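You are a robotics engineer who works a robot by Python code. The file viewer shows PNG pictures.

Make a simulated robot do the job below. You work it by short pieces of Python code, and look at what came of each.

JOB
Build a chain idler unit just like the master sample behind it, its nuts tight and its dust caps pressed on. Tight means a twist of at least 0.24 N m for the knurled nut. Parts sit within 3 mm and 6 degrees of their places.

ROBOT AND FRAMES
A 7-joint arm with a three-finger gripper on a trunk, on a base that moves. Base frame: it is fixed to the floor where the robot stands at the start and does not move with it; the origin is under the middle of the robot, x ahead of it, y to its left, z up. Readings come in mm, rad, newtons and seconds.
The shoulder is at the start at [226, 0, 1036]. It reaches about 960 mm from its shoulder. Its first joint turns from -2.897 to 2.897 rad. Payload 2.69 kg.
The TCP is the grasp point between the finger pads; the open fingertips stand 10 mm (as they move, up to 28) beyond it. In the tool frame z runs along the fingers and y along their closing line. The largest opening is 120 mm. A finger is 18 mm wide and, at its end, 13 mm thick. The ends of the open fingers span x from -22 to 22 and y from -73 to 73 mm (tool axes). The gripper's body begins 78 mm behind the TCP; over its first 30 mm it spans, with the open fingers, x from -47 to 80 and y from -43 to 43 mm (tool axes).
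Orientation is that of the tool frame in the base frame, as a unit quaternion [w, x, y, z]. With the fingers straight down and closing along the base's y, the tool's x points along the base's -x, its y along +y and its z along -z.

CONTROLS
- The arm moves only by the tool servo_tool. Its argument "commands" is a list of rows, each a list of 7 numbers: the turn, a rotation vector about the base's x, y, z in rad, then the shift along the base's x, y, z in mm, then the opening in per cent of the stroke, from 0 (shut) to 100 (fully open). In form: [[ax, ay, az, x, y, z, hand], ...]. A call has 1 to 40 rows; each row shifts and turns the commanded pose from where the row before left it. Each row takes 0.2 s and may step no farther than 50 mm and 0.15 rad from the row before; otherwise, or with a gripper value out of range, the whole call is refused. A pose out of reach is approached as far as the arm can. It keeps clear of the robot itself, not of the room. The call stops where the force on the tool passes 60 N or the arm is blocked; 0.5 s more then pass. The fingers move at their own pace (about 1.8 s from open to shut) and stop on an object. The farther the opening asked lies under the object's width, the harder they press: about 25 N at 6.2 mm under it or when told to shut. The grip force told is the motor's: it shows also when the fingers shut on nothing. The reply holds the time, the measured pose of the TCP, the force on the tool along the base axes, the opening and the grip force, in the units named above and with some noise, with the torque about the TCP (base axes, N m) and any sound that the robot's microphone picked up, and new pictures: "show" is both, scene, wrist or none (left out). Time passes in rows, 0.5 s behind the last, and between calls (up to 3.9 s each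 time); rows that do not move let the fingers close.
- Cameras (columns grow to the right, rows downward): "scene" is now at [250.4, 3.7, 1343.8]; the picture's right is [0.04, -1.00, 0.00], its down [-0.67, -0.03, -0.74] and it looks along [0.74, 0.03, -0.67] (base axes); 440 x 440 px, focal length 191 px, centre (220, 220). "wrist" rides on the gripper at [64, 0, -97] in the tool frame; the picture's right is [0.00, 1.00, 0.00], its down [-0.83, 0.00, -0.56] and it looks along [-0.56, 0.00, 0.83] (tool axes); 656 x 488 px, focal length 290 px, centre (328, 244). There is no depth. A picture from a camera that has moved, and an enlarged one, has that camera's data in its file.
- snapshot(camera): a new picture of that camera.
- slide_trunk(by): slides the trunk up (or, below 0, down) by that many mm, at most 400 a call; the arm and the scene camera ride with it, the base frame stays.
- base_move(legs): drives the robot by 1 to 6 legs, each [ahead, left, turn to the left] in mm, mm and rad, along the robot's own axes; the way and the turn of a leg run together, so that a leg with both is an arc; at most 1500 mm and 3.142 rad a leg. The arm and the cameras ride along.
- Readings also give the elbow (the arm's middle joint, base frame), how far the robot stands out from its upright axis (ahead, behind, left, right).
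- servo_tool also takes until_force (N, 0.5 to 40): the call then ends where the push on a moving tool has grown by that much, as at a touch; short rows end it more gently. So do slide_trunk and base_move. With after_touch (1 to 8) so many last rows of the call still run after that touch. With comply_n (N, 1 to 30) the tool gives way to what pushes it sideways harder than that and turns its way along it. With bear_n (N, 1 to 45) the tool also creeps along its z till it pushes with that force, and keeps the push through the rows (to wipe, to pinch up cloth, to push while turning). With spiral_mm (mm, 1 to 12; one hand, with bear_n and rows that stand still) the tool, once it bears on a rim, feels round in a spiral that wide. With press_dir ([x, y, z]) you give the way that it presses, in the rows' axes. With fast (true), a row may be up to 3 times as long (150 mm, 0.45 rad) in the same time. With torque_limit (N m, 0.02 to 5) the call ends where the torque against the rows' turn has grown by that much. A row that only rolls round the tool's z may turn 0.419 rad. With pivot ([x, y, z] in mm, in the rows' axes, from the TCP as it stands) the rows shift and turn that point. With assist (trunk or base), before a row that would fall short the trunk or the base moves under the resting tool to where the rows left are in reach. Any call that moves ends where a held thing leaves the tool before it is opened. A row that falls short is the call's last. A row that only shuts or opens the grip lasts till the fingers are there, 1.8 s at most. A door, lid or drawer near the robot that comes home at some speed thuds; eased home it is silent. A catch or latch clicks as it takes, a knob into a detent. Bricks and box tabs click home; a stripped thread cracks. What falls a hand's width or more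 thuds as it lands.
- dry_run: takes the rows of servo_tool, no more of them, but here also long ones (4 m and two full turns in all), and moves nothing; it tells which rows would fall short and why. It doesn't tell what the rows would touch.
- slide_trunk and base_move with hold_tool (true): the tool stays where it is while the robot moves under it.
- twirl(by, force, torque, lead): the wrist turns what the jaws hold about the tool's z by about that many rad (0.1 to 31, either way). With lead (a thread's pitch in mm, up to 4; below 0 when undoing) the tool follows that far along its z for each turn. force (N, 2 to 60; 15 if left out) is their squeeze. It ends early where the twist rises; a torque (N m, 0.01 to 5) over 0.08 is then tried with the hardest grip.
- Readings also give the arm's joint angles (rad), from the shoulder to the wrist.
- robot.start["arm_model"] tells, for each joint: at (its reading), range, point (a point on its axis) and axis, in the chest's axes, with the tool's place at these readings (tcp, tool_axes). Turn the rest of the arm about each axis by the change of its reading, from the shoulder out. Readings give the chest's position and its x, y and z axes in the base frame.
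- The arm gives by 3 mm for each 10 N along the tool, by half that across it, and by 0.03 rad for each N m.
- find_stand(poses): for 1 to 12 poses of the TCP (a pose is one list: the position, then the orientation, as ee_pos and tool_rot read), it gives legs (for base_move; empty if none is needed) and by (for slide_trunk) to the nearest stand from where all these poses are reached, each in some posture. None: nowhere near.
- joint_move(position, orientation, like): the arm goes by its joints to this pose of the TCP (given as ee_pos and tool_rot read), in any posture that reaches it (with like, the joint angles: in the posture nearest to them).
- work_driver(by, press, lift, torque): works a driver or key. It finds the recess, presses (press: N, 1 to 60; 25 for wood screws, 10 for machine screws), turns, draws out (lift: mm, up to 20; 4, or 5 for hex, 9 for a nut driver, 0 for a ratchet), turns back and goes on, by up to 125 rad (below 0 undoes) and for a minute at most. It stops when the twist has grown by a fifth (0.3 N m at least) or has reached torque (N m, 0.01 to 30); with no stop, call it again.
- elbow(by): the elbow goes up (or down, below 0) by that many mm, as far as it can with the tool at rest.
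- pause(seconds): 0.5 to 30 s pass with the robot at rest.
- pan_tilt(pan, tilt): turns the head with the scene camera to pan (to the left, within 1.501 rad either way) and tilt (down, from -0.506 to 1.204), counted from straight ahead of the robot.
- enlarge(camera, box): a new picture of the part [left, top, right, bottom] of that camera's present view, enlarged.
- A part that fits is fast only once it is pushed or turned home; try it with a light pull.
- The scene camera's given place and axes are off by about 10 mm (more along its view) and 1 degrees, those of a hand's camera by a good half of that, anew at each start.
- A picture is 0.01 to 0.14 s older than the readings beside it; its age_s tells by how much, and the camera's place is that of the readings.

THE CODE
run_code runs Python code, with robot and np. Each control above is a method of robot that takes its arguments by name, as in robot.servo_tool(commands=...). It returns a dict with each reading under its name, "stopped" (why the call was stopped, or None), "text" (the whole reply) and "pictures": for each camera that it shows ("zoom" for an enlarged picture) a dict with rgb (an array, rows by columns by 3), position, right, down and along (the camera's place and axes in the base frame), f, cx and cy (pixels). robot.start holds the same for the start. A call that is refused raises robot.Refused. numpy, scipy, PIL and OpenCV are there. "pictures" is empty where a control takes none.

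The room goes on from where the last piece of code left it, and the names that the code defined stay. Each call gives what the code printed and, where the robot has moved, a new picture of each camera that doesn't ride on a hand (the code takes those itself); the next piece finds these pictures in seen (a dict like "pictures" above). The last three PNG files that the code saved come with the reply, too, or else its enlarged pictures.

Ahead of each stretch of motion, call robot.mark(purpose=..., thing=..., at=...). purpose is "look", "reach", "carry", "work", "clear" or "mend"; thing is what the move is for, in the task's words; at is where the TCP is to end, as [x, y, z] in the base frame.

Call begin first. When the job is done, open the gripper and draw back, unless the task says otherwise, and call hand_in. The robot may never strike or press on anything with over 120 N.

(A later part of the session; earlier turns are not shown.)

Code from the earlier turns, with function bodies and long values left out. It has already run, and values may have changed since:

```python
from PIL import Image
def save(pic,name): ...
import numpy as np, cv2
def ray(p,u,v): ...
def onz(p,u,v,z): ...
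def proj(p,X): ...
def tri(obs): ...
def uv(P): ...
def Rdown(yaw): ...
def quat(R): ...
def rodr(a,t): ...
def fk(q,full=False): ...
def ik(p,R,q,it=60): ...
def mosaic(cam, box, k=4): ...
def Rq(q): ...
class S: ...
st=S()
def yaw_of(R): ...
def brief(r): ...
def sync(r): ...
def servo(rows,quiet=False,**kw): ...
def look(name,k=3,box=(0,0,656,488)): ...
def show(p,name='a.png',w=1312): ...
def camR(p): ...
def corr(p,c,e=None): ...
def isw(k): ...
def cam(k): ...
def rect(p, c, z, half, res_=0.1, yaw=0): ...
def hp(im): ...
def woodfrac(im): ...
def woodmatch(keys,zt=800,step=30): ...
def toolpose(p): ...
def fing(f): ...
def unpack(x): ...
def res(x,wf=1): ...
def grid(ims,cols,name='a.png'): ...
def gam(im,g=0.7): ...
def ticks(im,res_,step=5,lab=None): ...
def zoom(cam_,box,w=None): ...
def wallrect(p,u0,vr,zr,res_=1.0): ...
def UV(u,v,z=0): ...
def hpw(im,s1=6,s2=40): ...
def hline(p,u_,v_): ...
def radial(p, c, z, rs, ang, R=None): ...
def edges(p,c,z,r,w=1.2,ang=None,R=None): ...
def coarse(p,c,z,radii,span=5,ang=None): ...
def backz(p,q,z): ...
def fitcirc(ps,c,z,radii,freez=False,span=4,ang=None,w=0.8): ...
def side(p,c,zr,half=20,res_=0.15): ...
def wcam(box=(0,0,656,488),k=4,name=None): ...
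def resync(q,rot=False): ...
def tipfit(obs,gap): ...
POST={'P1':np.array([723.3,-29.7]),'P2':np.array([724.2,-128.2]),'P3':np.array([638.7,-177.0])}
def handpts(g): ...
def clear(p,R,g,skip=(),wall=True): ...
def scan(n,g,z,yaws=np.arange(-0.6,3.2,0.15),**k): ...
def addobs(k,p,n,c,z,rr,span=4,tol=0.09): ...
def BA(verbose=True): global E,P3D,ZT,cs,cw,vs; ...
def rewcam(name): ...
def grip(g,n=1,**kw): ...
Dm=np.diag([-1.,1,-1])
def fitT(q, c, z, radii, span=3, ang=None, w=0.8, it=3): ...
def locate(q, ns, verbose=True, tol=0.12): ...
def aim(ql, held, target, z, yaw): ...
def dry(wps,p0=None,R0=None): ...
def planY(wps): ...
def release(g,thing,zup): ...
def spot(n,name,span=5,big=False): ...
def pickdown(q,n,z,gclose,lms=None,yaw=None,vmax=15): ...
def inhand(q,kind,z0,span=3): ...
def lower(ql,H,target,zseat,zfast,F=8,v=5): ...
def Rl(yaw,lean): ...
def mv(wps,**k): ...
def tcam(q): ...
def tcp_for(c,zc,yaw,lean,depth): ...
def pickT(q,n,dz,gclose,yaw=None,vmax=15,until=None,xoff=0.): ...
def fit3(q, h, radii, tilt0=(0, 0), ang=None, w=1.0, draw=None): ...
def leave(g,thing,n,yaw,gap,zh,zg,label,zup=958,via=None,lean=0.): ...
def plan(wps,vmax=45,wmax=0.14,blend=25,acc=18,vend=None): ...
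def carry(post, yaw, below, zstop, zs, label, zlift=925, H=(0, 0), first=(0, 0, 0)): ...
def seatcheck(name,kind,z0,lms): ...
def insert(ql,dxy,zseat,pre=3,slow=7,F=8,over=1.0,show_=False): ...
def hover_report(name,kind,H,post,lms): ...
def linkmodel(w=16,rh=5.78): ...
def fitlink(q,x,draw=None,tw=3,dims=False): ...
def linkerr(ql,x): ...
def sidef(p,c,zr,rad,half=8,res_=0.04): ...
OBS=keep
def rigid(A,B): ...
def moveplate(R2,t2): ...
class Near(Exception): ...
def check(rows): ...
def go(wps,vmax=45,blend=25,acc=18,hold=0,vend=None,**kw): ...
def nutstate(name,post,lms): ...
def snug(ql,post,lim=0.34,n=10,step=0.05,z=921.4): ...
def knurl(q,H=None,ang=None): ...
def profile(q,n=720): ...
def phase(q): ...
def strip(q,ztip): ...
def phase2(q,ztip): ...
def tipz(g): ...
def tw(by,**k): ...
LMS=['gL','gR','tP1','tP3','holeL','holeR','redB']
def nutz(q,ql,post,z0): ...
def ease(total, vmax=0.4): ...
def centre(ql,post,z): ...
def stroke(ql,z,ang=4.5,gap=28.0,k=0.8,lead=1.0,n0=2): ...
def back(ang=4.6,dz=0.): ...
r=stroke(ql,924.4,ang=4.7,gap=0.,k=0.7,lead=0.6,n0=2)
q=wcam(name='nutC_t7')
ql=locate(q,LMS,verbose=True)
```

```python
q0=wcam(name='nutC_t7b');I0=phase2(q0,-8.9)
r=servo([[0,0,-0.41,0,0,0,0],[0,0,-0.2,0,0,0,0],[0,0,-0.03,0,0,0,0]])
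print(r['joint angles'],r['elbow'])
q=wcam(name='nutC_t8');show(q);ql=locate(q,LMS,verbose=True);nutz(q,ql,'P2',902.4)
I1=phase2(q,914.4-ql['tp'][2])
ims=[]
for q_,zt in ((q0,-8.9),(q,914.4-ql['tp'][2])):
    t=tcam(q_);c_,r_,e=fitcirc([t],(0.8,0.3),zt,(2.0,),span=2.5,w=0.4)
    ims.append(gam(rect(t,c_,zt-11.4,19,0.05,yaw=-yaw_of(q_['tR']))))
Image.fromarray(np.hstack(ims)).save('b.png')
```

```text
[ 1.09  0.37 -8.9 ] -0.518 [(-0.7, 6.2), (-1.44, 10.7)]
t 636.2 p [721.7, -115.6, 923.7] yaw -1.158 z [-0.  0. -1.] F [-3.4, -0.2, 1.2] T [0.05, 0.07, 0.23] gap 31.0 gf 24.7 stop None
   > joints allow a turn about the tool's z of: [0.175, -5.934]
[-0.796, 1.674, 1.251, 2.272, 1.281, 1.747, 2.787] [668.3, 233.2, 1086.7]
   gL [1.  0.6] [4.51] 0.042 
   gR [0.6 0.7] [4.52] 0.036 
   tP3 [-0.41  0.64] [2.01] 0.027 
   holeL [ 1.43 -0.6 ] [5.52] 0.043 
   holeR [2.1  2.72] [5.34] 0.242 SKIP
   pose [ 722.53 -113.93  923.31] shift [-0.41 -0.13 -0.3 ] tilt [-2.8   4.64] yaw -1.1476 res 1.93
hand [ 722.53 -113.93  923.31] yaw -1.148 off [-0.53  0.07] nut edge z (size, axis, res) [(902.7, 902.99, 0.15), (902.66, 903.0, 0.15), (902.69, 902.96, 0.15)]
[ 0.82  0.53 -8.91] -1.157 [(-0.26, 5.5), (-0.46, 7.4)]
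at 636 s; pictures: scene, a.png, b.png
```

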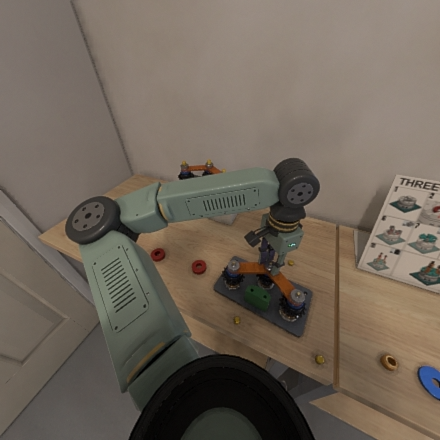

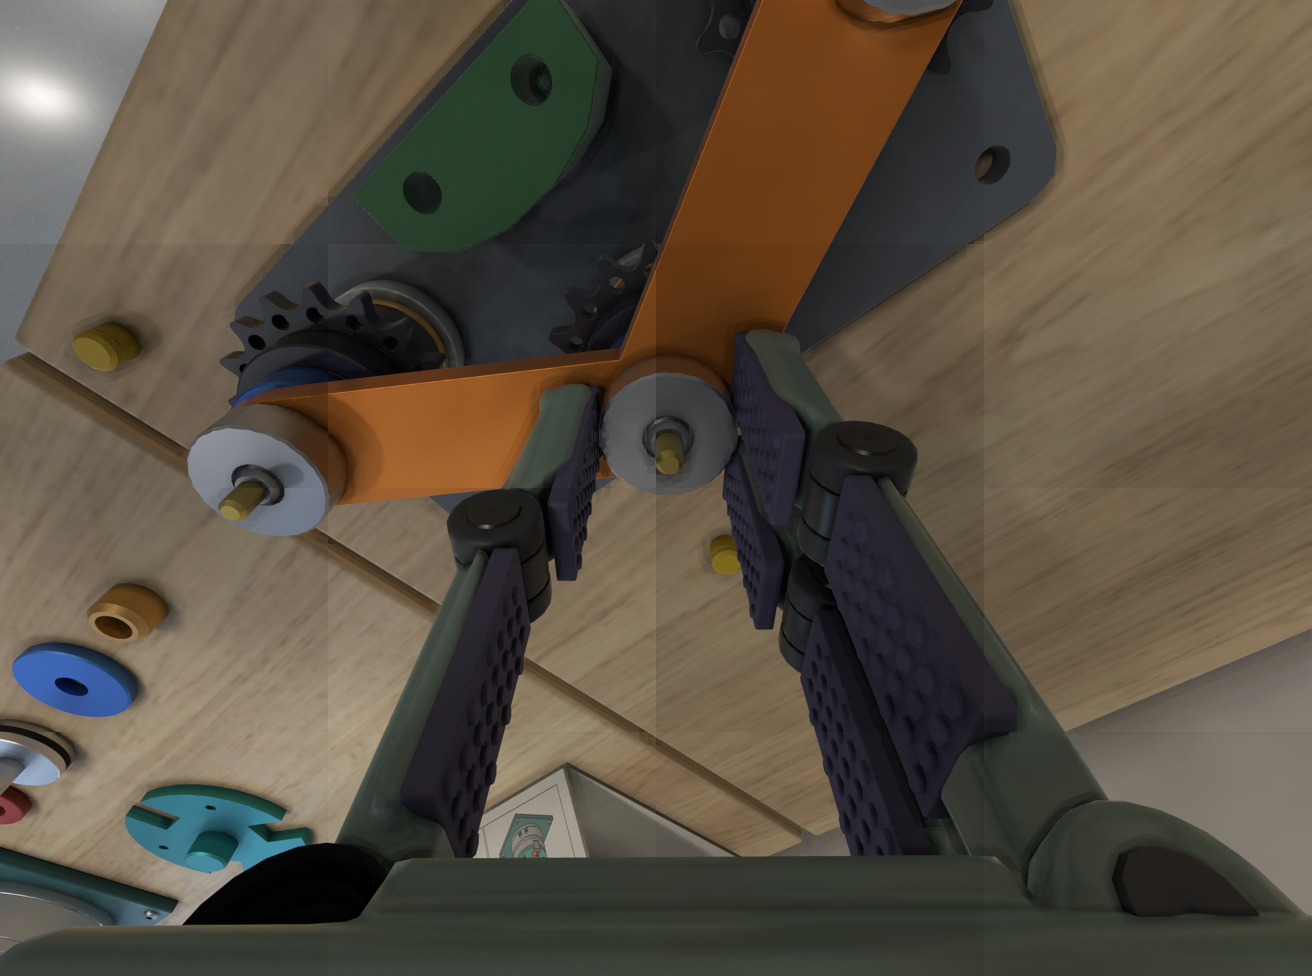

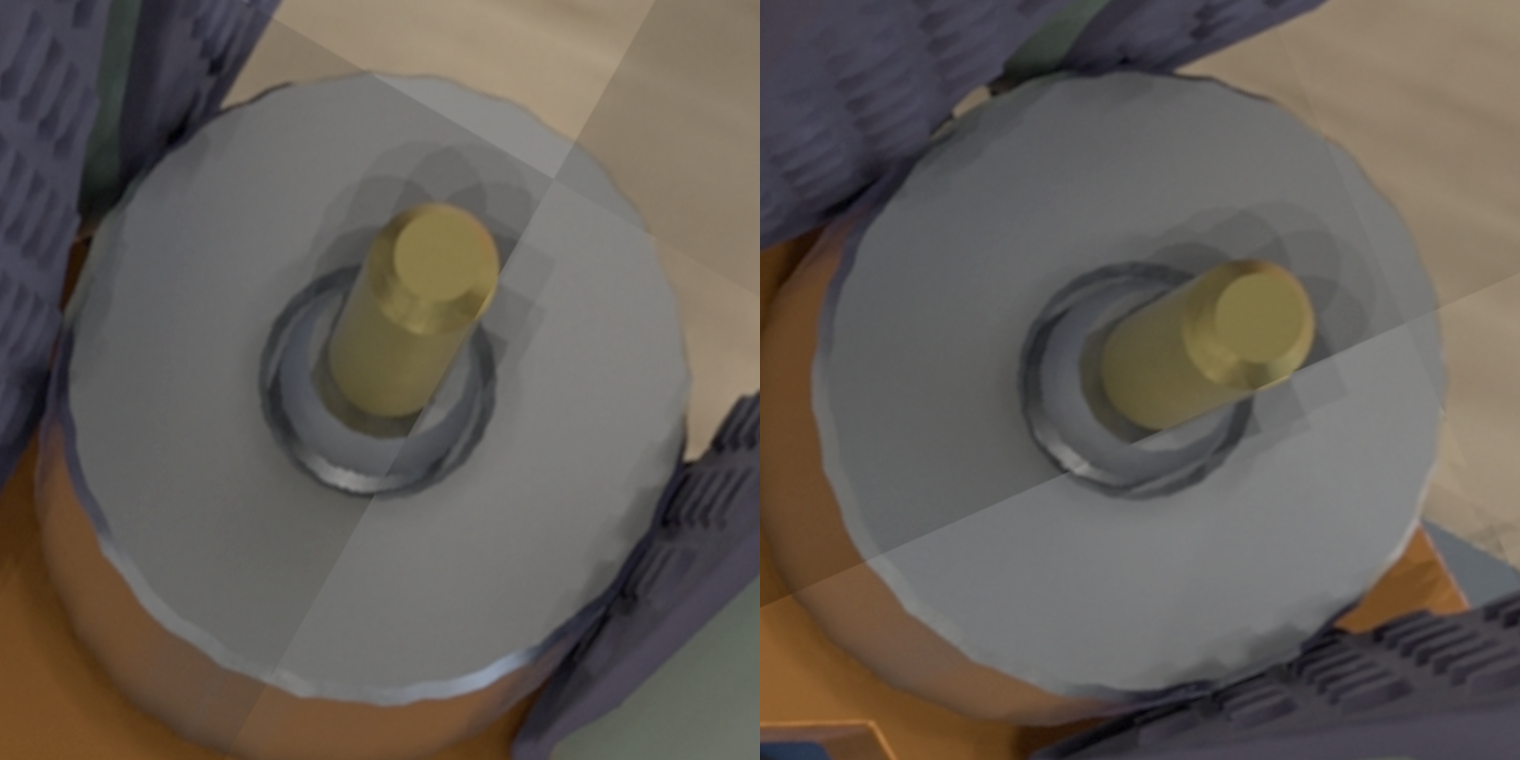

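```python
robot.mark(purpose='work',thing='third knurled nut',at=[723.1,-114.0,933.4])
d=np.r_[POST['P2'],936.3]-ql['tp'];print(d)
rows=[[0,0,0,0,0,0,36/1.2],[0,0,0.05,float(d[0]),float(d[1]),6,36/1.2],[0,0,0.1,0,0,float(d[2]-6),36/1.2]]+[[0,0,float(a),0,0,0,(36 if i<1 else 25)/1.2] for i,a in enumerate(ease(1.3))]
r=servo(rows);st.g=25
q=wcam(name='top2a');show(q);ql=locate(q,LMS,verbose=True)
def tipH(q,z): 
    c_,r_,e=fitcirc([tcam(q)],(0.3,0.3),z,(2.0,),span=3,w=0.4);return c_,r_,e
print(tipH(q,914.4-ql['tp'][2]),ql['tp'][:2]-POST['P2'])
```

```text
[ 0.53 -0.07 12.99]
t 638.9 p [722.2, -115.8, 936.5] yaw 0.289 z [-0.  0. -1.] F [0.0, 0.6, -0.5] T [-0.03, -0.01, -0.01] gap 25.1 gf 0.0 stop None
   > joints allow a turn about the tool's z of: [1.745, -4.538]
   gL [-0.35  0.79] [4.46] 0.034 
   gR [-0.4   0.67] [4.52] 0.071 
   tP1 [-0.35  1.59] [2.26] 0.134 SKIP
   holeL [0.05 0.88] [5.45] 0.271 SKIP
   holeR [-0.27 -0.02] [5.55] 0.029 
   redB [-0.87  1.13] [23.93 10.24] 0.042 
   pose [ 722.85 -114.99  936.29] shift [ 0.23 -0.51 -0.81] tilt [-0.82  4.09] yaw 0.2917 res 1.51
(array([  0.53,   0.97, -21.89]), array([2.17]), 0.06900414453992965) [-0.21 -0.98]
at 639 s; pictures: scene, a.png
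```

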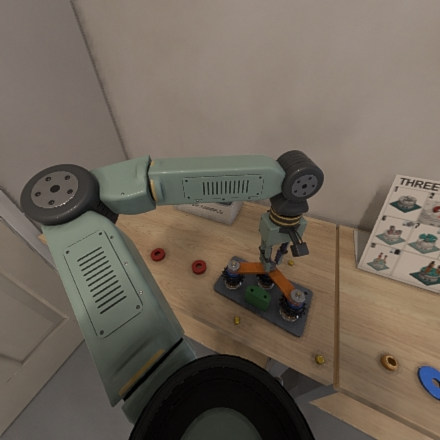

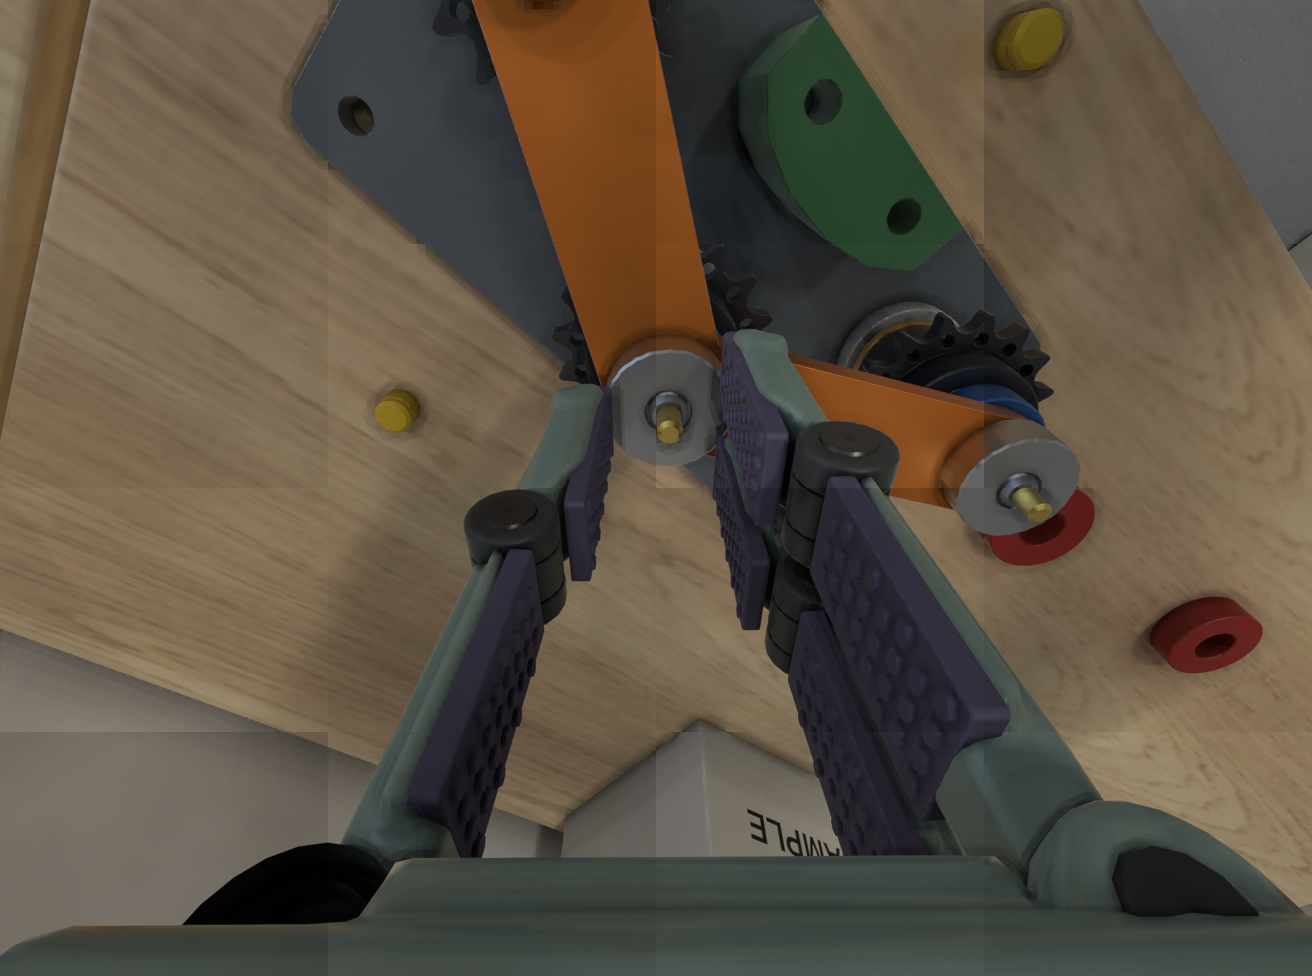

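```python
g=25/1.2
rows=[[0,0,0,0.25,0.9,-1.0,g],[0,0,0,0,0,-1.9,g]]+[[0,0,0,0,0,-3.0,g]]*4+[[0,0,0,0,0,-1.0,g]]
r=servo(rows)
q0=wcam(name='top2b');show(q0);ql=locate(q0,LMS,verbose=True);print(tipH(q0,914.4-ql['tp'][2]));I0=phase2(q0,914.4-ql['tp'][2])
```

```text
t 641.0 p [723.4, -115.1, 933.2] yaw 0.287 z [ 0.  0. -1.] F [0.0, 0.6, 32.5] T [0.11, 0.04, -0.01] gap 25.5 gf 1.6 stop None
   > joints allow a turn about the tool's z of: [1.571, -4.538]
   gL [-0.76 -0.82] [4.42] 0.038 
   gR [-0.74 -0.64] [4.48] 0.057 
   tP1 [-1.26 -1.18] [2.16] 0.104 
   holeL [-2.33 -2.69] [5.31] 0.251 SKIP
   holeR [-1.28 -0.21] [5.49] 0.039 
   redB [-1.31 -1.19] [23.82 10.18] 0.043 
   pose [ 722.83 -114.83  932.89] shift [0.82 0.46 0.69] tilt [3.29 1.15] yaw 0.2903 res 2.36
(array([  0.43,   0.65, -18.49]), array([2.14]), 0.07423204737659206)
[  0.42   0.61 -18.49] 0.29 [(-0.66, 5.7), (-0.84, 9.1)]
at 641 s; pictures: scene, a.png
```

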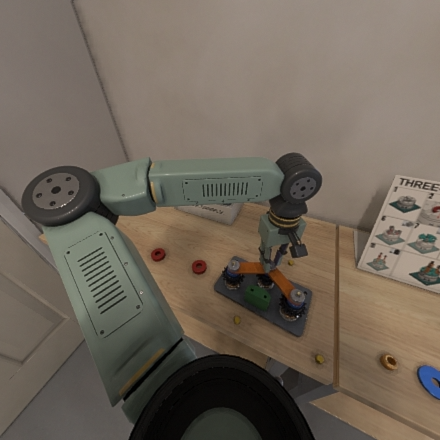

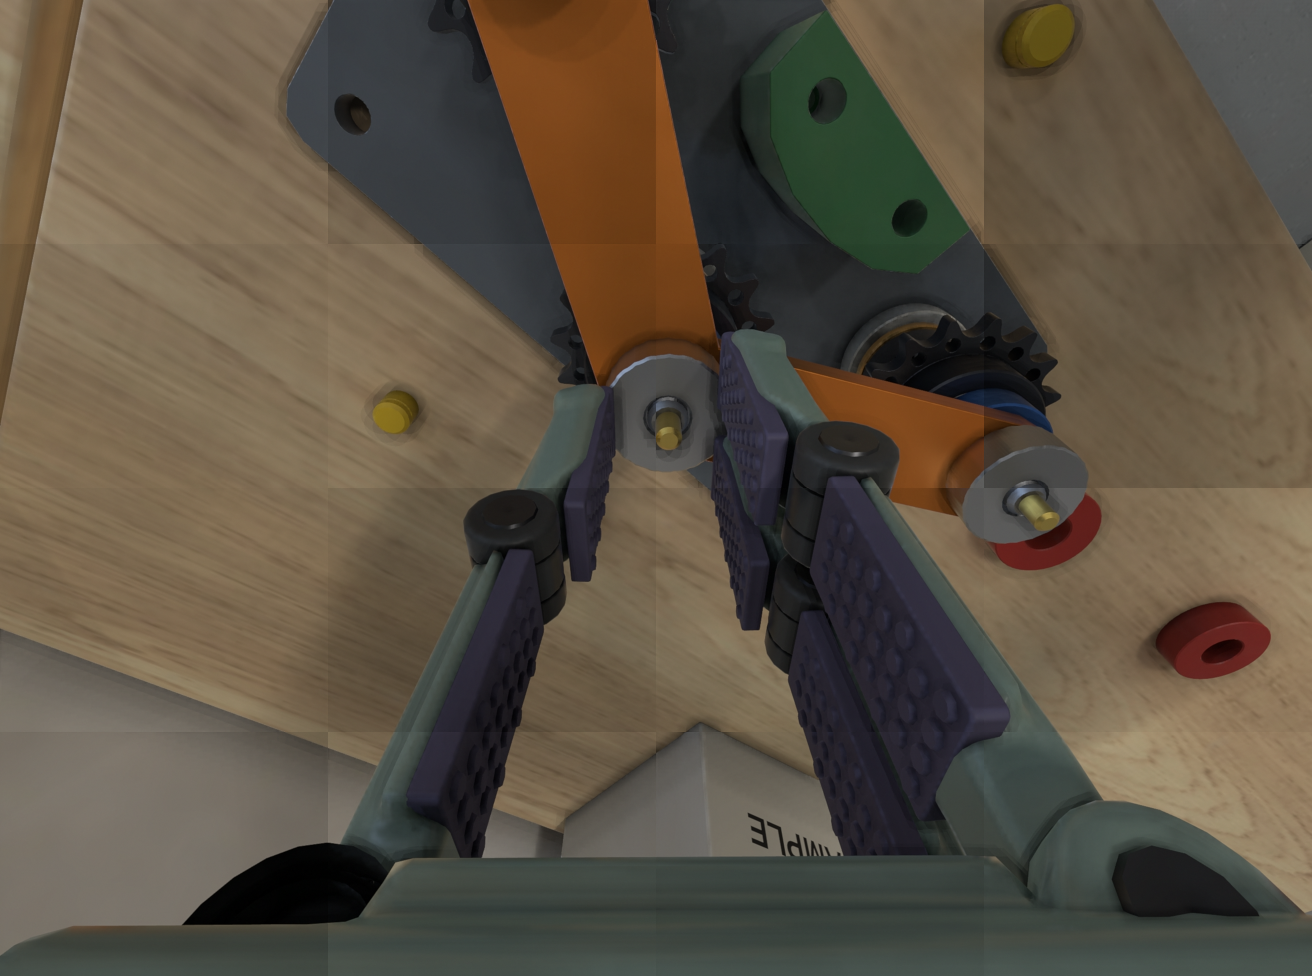

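```python
r=servo([[0,0,0,0,0,-2.2,g]]*3+[[0,0,-0.03,0,0,0,g]]*2)
q1=wcam(name='top2c');ql=locate(q1,LMS,verbose=False);print(ql['tp']);I0=phase2(q1,914.4-ql['tp'][2])
```

```text
t 642.4 p [722.1, -115.6, 933.3] yaw 0.233 z [ 0.01  0.01 -1.  ] F [-1.2, 1.5, 48.6] T [0.2, 0.04, 0.2] gap 26.5 gf 4.0 stop None
   > joints allow a turn about the tool's z of: [1.571, -4.538]
[ 722.26 -115.21  932.63]
[  0.93   0.84 -18.23] 0.237 [(-0.99, 4.9), (-0.6, 6.8)]
at 642 s; pictures: scene, 1855_zoom.png, 1856_zoom.png, 1857_zoom.png
```

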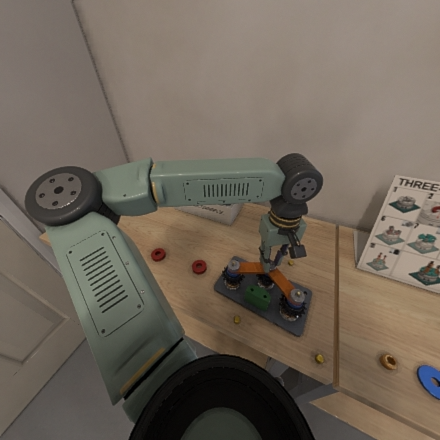

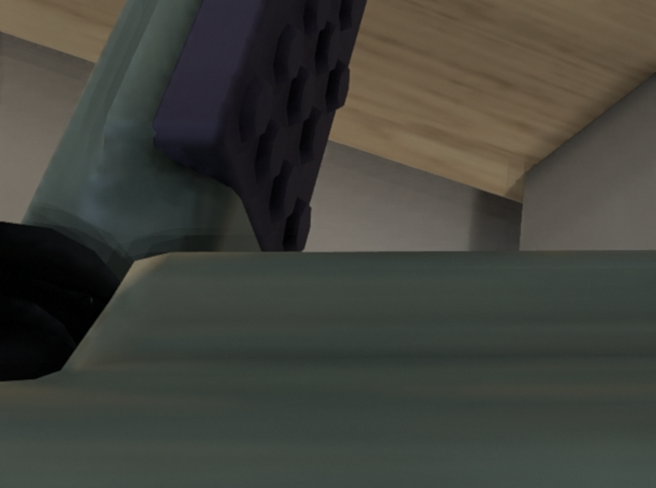

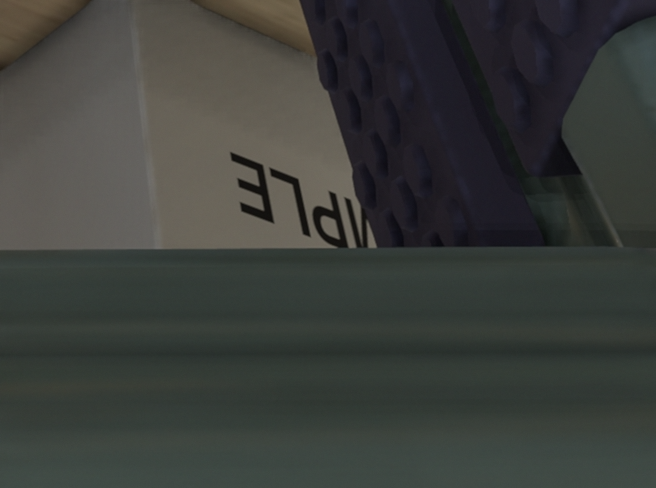

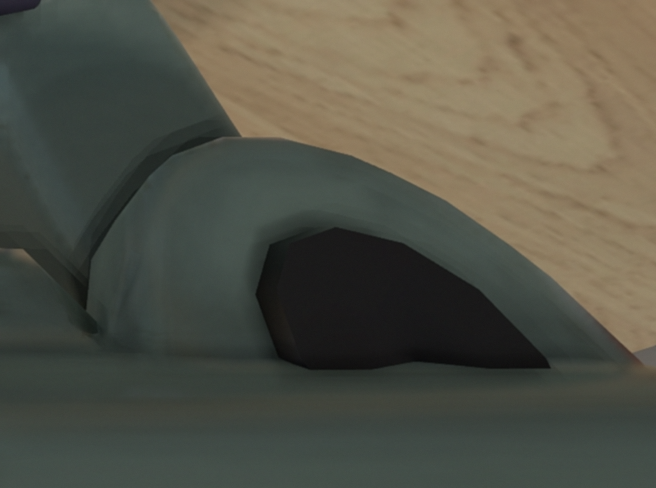

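```python
r=servo([[0,0,-0.03,0,0,-1.0,g]]*2+[[0,0,-0.05,0,0,0,g]]*4)
q2=wcam(name='top2d');show(q2);ql=locate(q2,LMS,verbose=False);print(ql['tp']);I0=phase2(q2,914.4-ql['tp'][2])
```

```text
t 643.9 p [720.8, -115.7, 933.0] yaw -0.022 z [ 0.01  0.   -1.  ] F [-2.9, 2.8, 51.5] T [0.19, -0.1, 0.4] gap 25.8 gf 3.0 stop None
   > joints allow a turn about the tool's z of: [1.396, -4.712]
[ 721.1  -114.9   932.62]
[  1.69   0.72 -18.22] -0.02 [(-0.64, 5.2), (-0.27, 6.2)]
at 644 s; pictures: scene, a.png
```

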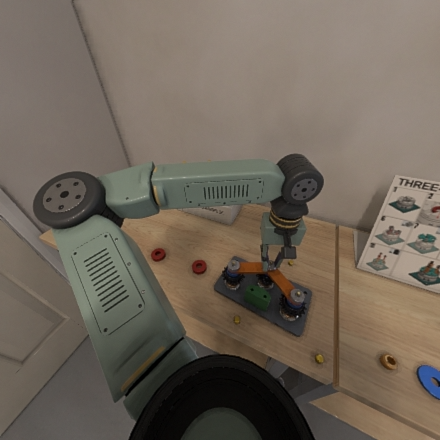

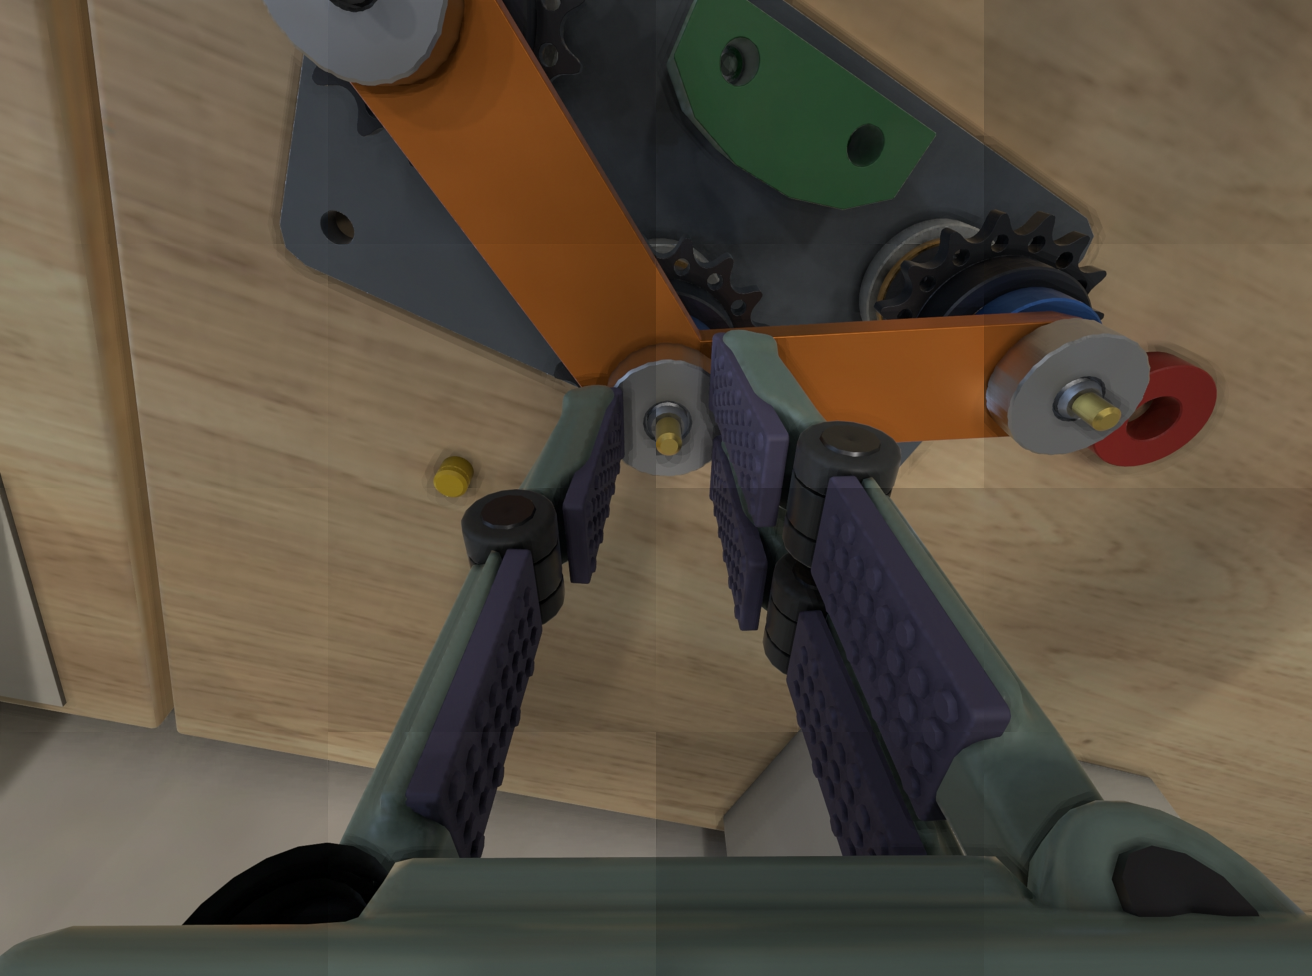

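```python
print([l for l in r['text'].split('\n') if 'sound' in l or 'hear' in l])
OBS['nutP2']=(*POST['P2'],16,903.)
st.p=np.array([*POST['P2'],911.8]);st.yaw=-0.03;st.R=Rl(st.yaw,0);st.g=25
robot.mark(purpose='reach',thing='second knurled nut',at=[718.8,-15.6,933.])
P=POST['P1']
rows=[[0,0,0,0,0,8,g],[0,0,0,0,0,14,g]];st.p[2]+=22
st.skip=('nutP2','nutP1')
wps=[(np.array([*POST['P2'],958]),Rl(st.yaw,0),25),(np.array([*P,958]),Rl(0.55,0),25),(np.array([*P,938]),Rl(0.55,0),25)]
rr,p,R,g_=plan(wps,vmax=35,blend=10,acc=14,vend=7);check(rr)
r=servo(rows+rr);st.p,st.R,st.yaw=p,R,0.55
q=wcam(name='top1a');show(q);ql=locate(q,LMS+['tP2'],verbose=True);print(tipH(q,914.4-ql['tp'][2]),ql['tp'][:2]-P)
```

```text
[]
   least clearance (7.3, 'P2', array([ 723., -111.,  950.]))
t 645.0 p [722.8, -116.5, 939.6] yaw -0.034 z [ 0.    0.01 -1.  ] F [0.5, 0.4, 0.4] T [-0.01, -0.02, 0.0] gap 25.2 gf 0.6 stop stopped in row 4: the held thing left the tool; the commanded pose is now the measured one
   > joints allow a turn about the tool's z of: [1.396, -4.887]
   > stopped in row 4: the held thing left the tool; the commanded pose is now the measured one
   gL [0.24 0.98] [4.52] 0.047 
   gR [0.06 0.85] [4.53] 0.054 
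   tP1 [0.58 1.51] [2.09] 0.05 
   holeL [1.41 1.83] [5.33] 0.2 SKIP
   holeR [-0.12 -0.18] [5.55] 0.043 
   redB [0.56 1.44] [24.   10.24] 0.041 
   tP2 [0.85 0.56] [2.23] 0.074 
   pose [ 723.53 -114.92  938.66] shift [-0.13 -0.6  -1.23] tilt [0.95 7.23] yaw -0.0299 res 1.53
(array([ -0.46,   0.71, -24.26]), array([2.17]), 0.06441292077948058) [  4.72 -99.33]
at 645 s; pictures: scene, a.png
```

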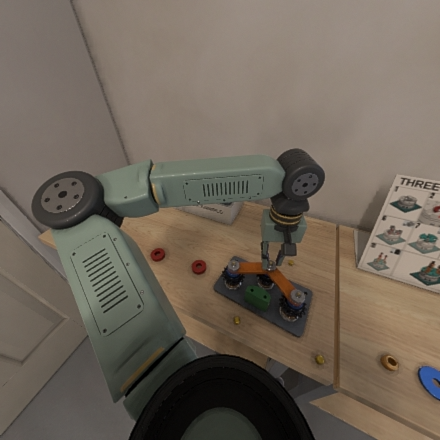

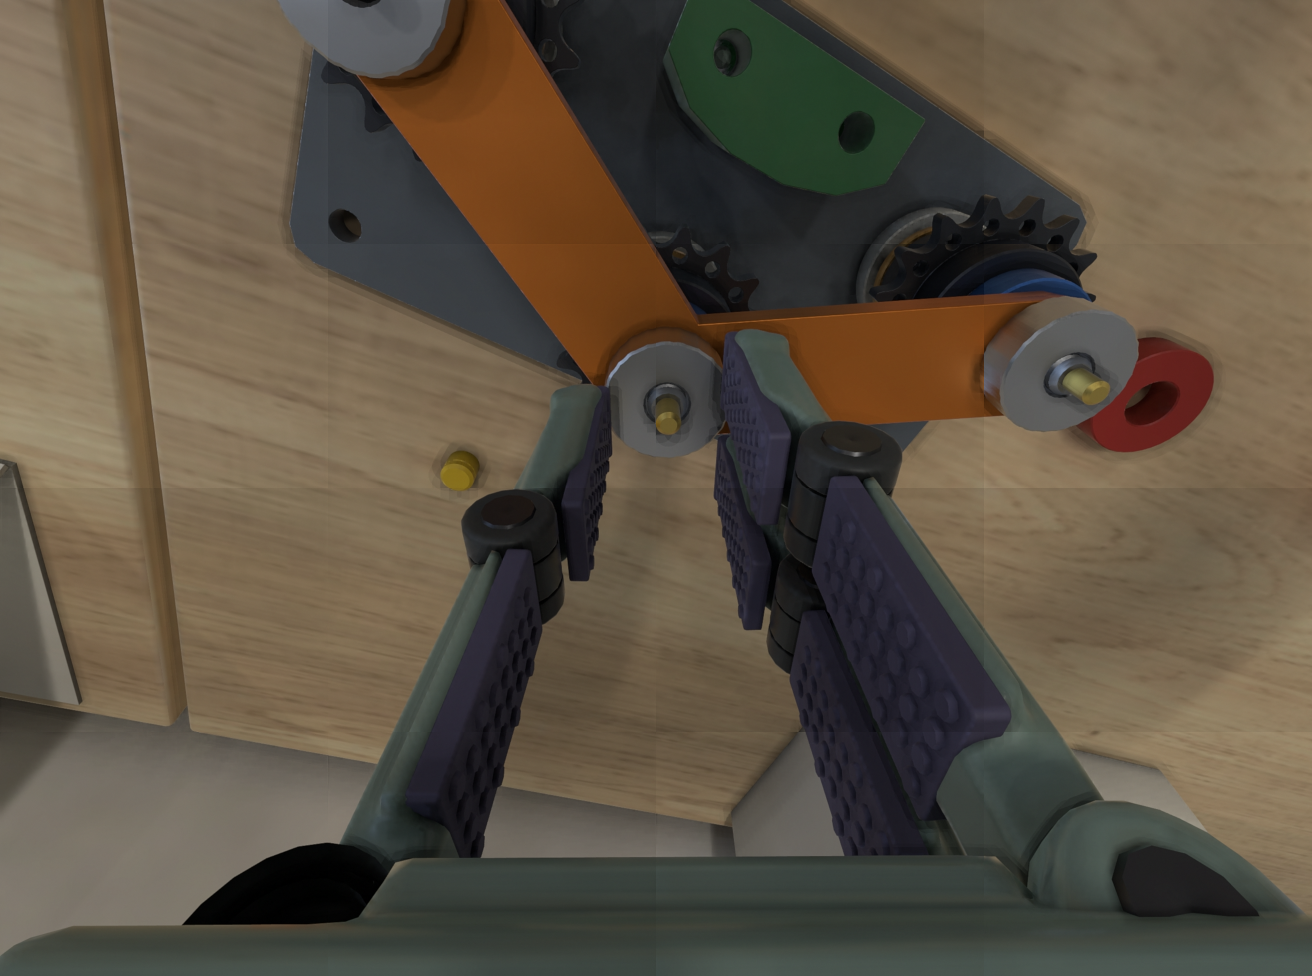

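```python
st.p=ql['tp'].copy();st.R=ql['tR'].copy();st.yaw=yaw_of(st.R)
r=mv([([*POST['P2'],959],None,25),([*P,959],0.55,25),([*P,938],0.55,25)],vmax=35,blend=10,acc=14,vend=7)
q=wcam(name='top1a');show(q);ql=locate(q,LMS+['tP2'],verbose=True);print(tipH(q,914.4-ql['tp'][2]),ql['tp'][:2]-P)
```

```text
least clearance (7.1, 'P2', array([ 723., -115.,  945.]))
t 648.1 p [719.0, -18.0, 939.2] yaw 0.540 z [ 0.  0. -1.] F [-0.3, -0.1, -0.3] T [0.0, 0.0, -0.01] gap 25.2 gf 0.0 stop None
   > joints allow a turn about the tool's z of: [1.745, -1.222]
   err [ 0.19 -2.41  1.2 ] q [-1.175, 1.85, 1.244, 2.323, 1.148, 1.606, 1.403] elbow [555.0, 308.6, 1147.7]
   gL [-0.93 -0.08] [4.53] 0.064 
   tP1 [-3.32 -2.84] [1.87] 0.145 SKIP
   holeL [-1.16 -0.21] [5.27] 0.179 SKIP
   redB [-3.02  0.27] [23.56 10.34] 0.271 SKIP
   tP2 [-0.95 -0.09] [2.16] 0.082 
   pose [718.97 -16.55 940.18] shift [0.91 0.1  0.02] tilt [2.46 0.69] yaw 0.5451 res 0.08
(array([ -2.86,  -0.12, -25.78]), array([1.87]), 0.0971684477235999) [ 0.16 -0.96]
at 648 s; pictures: scene, a.png
```

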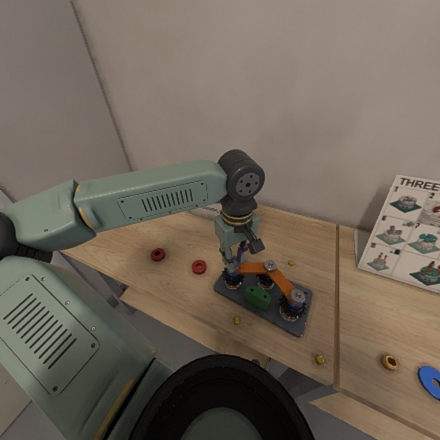

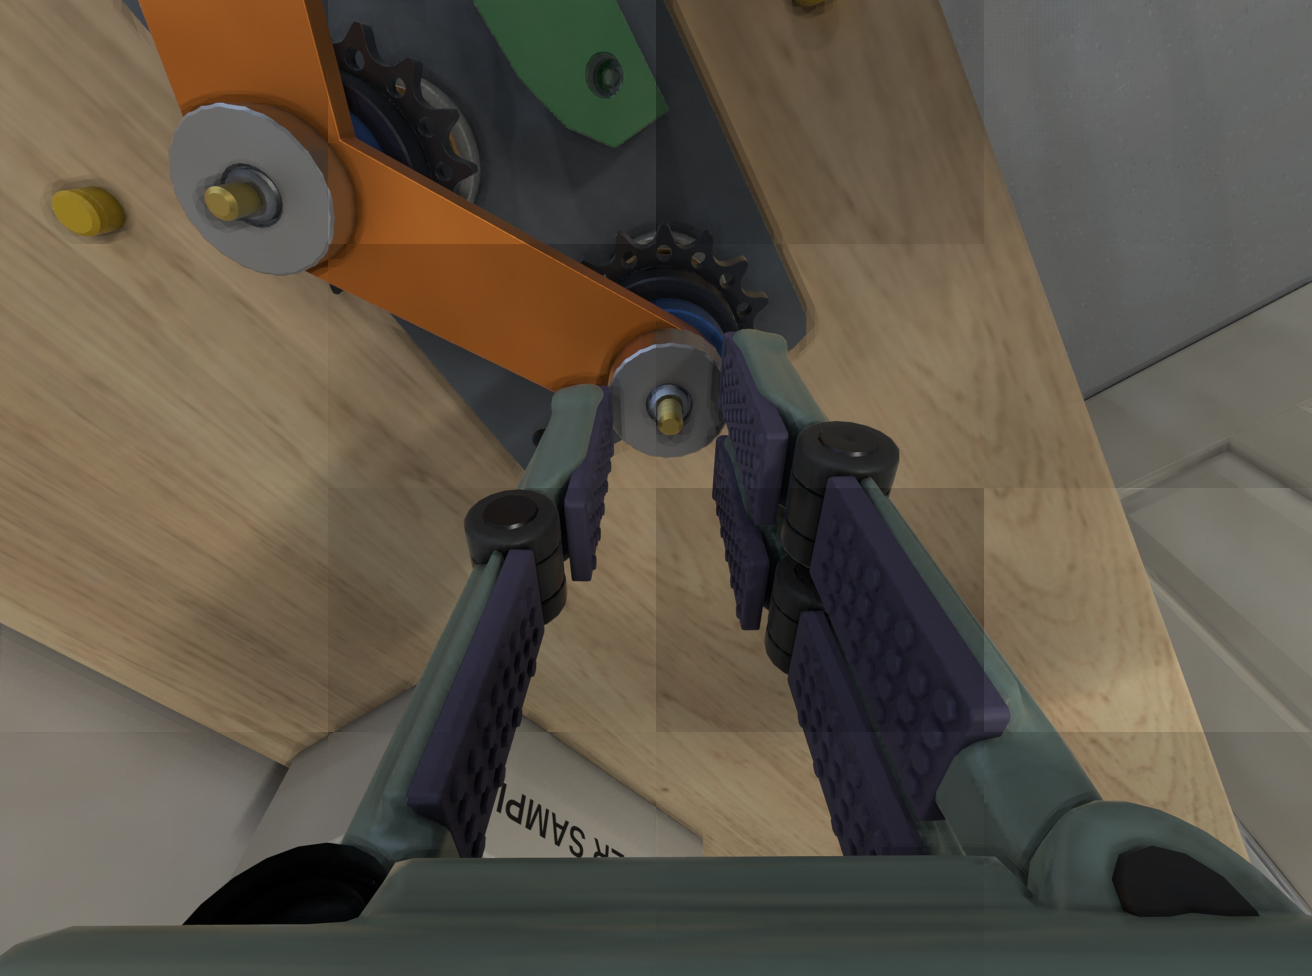

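```python
def phase3(q,ql,post):
    # knurl phase about the post's known axis
    h=Dm@ql['tR'].T@(np.r_[POST[post],914.4]-ql['tp']);t=tcam(q)
    c_,r_,e=fitcirc([t],h[:2],h[2],(2.0,),span=0.8,w=0.4)
    ang=np.linspace(0,2*np.pi,1440,endpoint=False);rs=np.arange(14.2,17.2,0.02)
    I,_=radial(t,c_,h[2]-11.4,rs,ang);G=cv2.GaussianBlur(np.sqrt(I+4),(0,0),sigmaX=3,sigmaY=1.5);dr=np.gradient(G,axis=1);o=[]
    for a0,a1 in ((np.pi-0.6,np.pi+0.6),(-0.6,0.6)):
        idx=np.arange(int(a0/2/np.pi*1440),int(a1/2/np.pi*1440))%1440;g_=np.linalg.norm(dr[idx],axis=2);w=g_**4
        r_=(w*rs).sum(1)/w.sum(1);r_=r_-np.polyval(np.polyfit(np.arange(len(r_)),r_,4),np.arange(len(r_)))
        F=(r_*np.hanning(len(r_))*np.exp(-24j*(ang[idx]+yaw_of(q['tR'])))).sum();o.append((round(float(np.angle(F)),2),round(float(abs(F)),1)))
    print('phase',h,c_,round(yaw_of(q['tR']),3),o)
phase3(q,ql,'P1')
def toptwist(ql,post,deep=20.0,turn=0.36):
    d=POST[post]-ql['tp'][:2];dz=ql['tp'][2]-933.0
    rows=[[0,0,0,float(d[0]),float(d[1]),-(dz-1)*0.55,g],[0,0,0,0,0,-(dz-1)*0.45,g],[0,0,0,0,0,-2.0,g]]
    rows+=[[0,0,0,0,0,-(deep-1)/6,g]]*6+[[0,0,-turn/6,0,0,0,g]]*6
    return servo([[float(v) for v in row] for row in rows])
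robot.mark(purpose='work',thing='second knurled nut',at=[718.8,-15.6,933.])
r=toptwist(ql,'P1')
q=wcam(name='top1b');show(q);ql=locate(q,['gL','gR','holeL','tP2','redB'],verbose=True);phase3(q,ql,'P1')
```

```text
phase [  0.3    0.92 -25.78] [  0.5    1.24 -25.78] 0.545 [(-0.29, 2.0), (0.58, 4.6)]
t 651.5 p [717.8, -16.2, 933.6] yaw 0.198 z [ 0.01 -0.01 -1.  ] F [-1.2, 0.1, 47.7] T [-0.07, -0.08, 0.32] gap 26.5 gf 3.8 stop None
   > joints allow a turn about the tool's z of: [1.222, -1.92]
   gL [-0.38  0.41] [4.48] 0.05 
   holeL [2.51 2.19] [5.2] 0.271 SKIP
   tP2 [-0.67  0.1 ] [2.07] 0.044 
   redB [ 0.19 -0.95] [23.8  10.51] 0.182 SKIP
   pose [718.49 -14.29 932.49] shift [ 0.31 -0.14 -0.05] tilt [ 10.67 -14.76] yaw 0.2063 res 0.65
phase [ -0.08  -1.04 -18.11] [  0.16  -0.66 -18.11] 0.203 [(1.41, 4.8), (0.39, 6.8)]
at 651 s; pictures: scene, a.png
```

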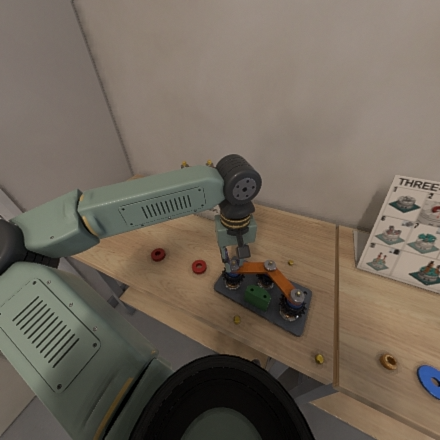

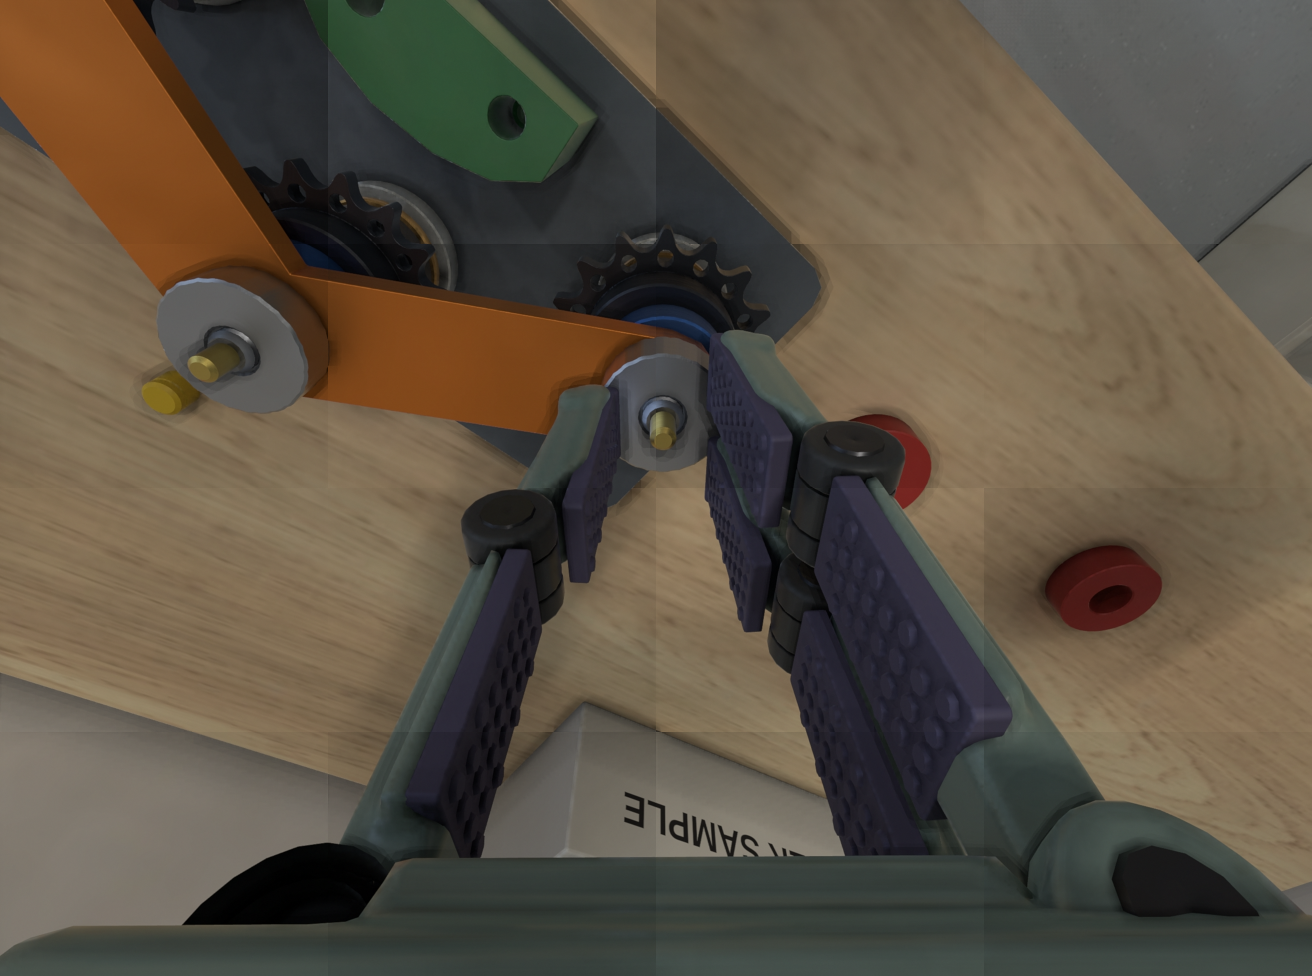

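```python
st.p=np.array([*POST['P1'],913.0]);st.yaw=0.19;st.R=Rl(st.yaw,0);st.g=25
P=POST['P3'];robot.mark(purpose='reach',thing='first knurled nut',at=[float(P[0]),float(P[1]),933.])
rows=[[0,0,0,0,0,8,g],[0,0,0,0,0,13,30/1.2]];st.p[2]+=21;st.g=30
st.skip=('nutP1','nutP3')
wps=[(np.array([*POST['P1'],960]),Rl(st.yaw,0),30),(np.array([*P,960]),Rl(0.4,0),25),(np.array([*P,938]),Rl(0.4,0),25)]
rr,p,R,g_=plan(wps,vmax=40,blend=10,acc=14,vend=7);check(rr)
r=servo(rows+rr)
if not r['stopped']: st.p,st.R,st.yaw,st.g=p,R,0.4,25
q=wcam(name='top3a');show(q);ql=locate(q,LMS+['tP2'],verbose=True);print(ql['tp'][:2]-P);phase3(q,ql,'P3')
```

```text
least clearance (7.5, 'P3', array([ 639., -166.,  944.]))
t 654.6 p [637.7, -166.4, 939.8] yaw 0.392 z [-0. -0. -1.] F [0.8, -0.3, 0.0] T [0.02, 0.0, 0.0] gap 25.7 gf 0.1 stop None
   > joints allow a turn about the tool's z of: [2.094, -4.014]
   gL [-3.17  2.95] [4.4] 0.293 SKIP
   gR [-0.8   2.67] [4.23] 0.206 SKIP
   tP1 [-2.43  2.99] [2.02] 0.115 
   tP3 [-0.31  0.66] [2.2] 0.077 
   holeL [-2.78  3.4 ] [5.26] 0.344 SKIP
   holeR [-0.84  0.95] [5.5] 0.062 
   redB [-2.59 -2.32] [23.86 10.24] 0.3 SKIP
   tP2 [-1.53 -0.05] [1.96] 0.046 
   pose [ 638.92 -164.87  938.66] shift [ 0.23 -0.69  0.51] tilt [-0.17 -1.31] yaw 0.3967 res 18.38
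[-0.33  0.77]
phase [  0.02  -0.81 -24.26] [ -0.02  -0.66 -24.26] 0.398 [(1.22, 8.1), (2.02, 5.0)]
at 655 s; pictures: scene, a.png
```

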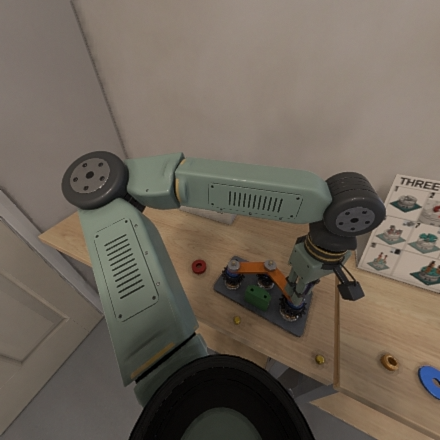

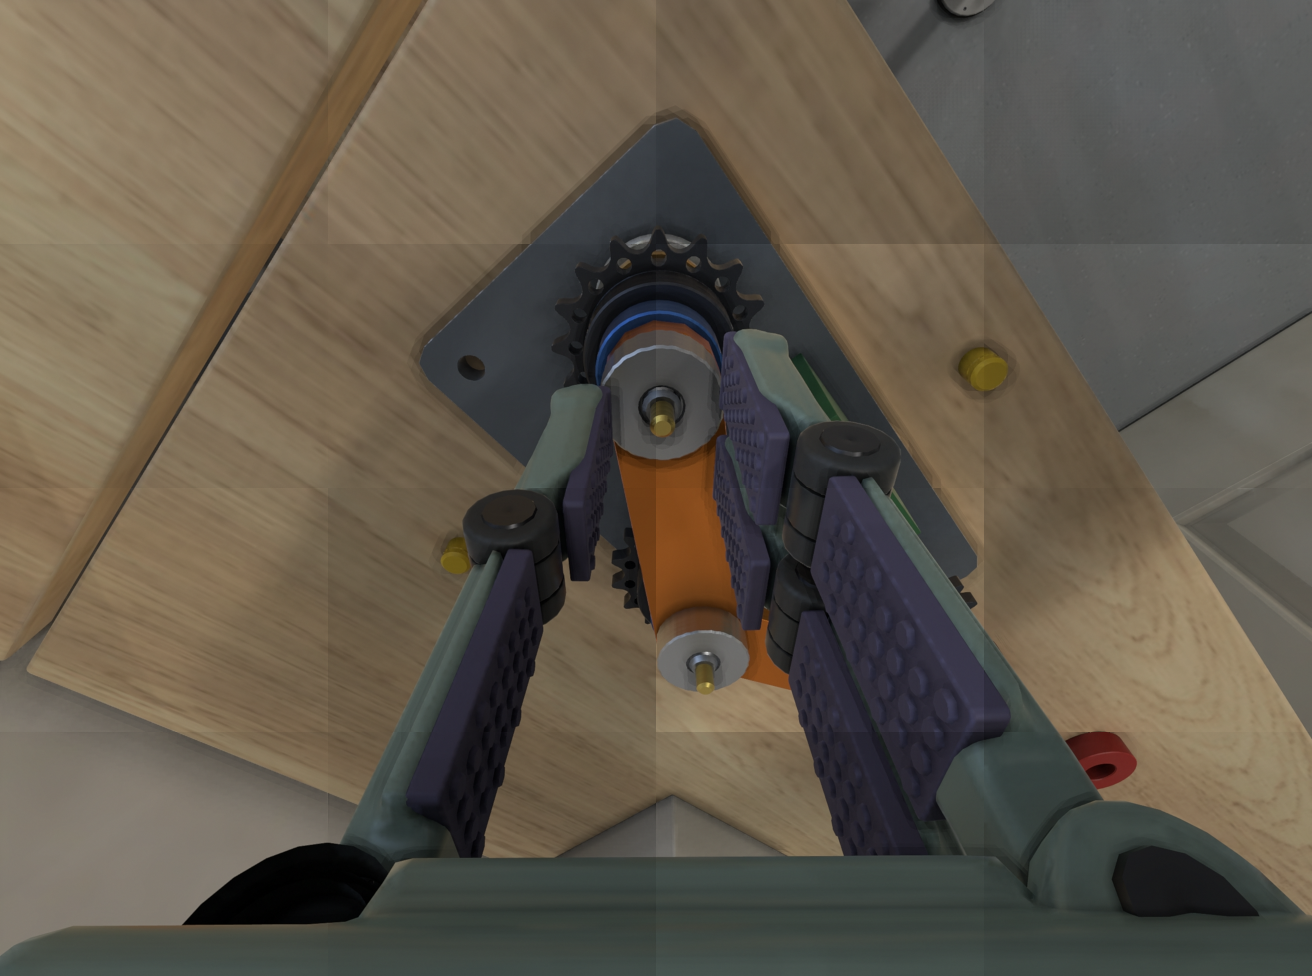

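```python
robot.mark(purpose='work',thing='first knurled nut',at=[float(P[0]),float(P[1]),933.])
ql=locate(q,['holeR','tP2','tP3'],verbose=False);print(ql['tp'])
r=toptwist(ql,'P3',deep=20.5)
q=wcam(name='top3b');show(q);ql=locate(q,['holeR','tP2','tP3'],verbose=True);phase3(q,ql,'P3')
```

```text
[ 638.53 -165.05  939.25]
t 658.0 p [637.9, -165.7, 933.5] yaw 0.052 z [ 0.01 -0.01 -1.  ] F [-2.8, 4.0, 55.2] T [0.13, 0.04, 0.42] gap 26.5 gf 3.5 stop None
   > joints allow a turn about the tool's z of: [1.745, -4.363]
   holeR [0.59 0.03] [5.52] 0.062 
   tP2 [ 1.44 -0.91] [1.7] 0.198 SKIP
   tP3 [-2.62 -2.7 ] [1.89] 0.197 SKIP
   pose [ 639.06 -164.32  933.12] shift [-0.42 -0.07 -0.19] tilt [ 7.91 -4.51] yaw 0.0575 res 0.14
phase [ -0.03  -1.24 -18.72] [  0.8   -0.5  -18.72] 0.058 [(3.09, 3.7), (1.61, 5.2)]
at 658 s; pictures: scene, a.png
```

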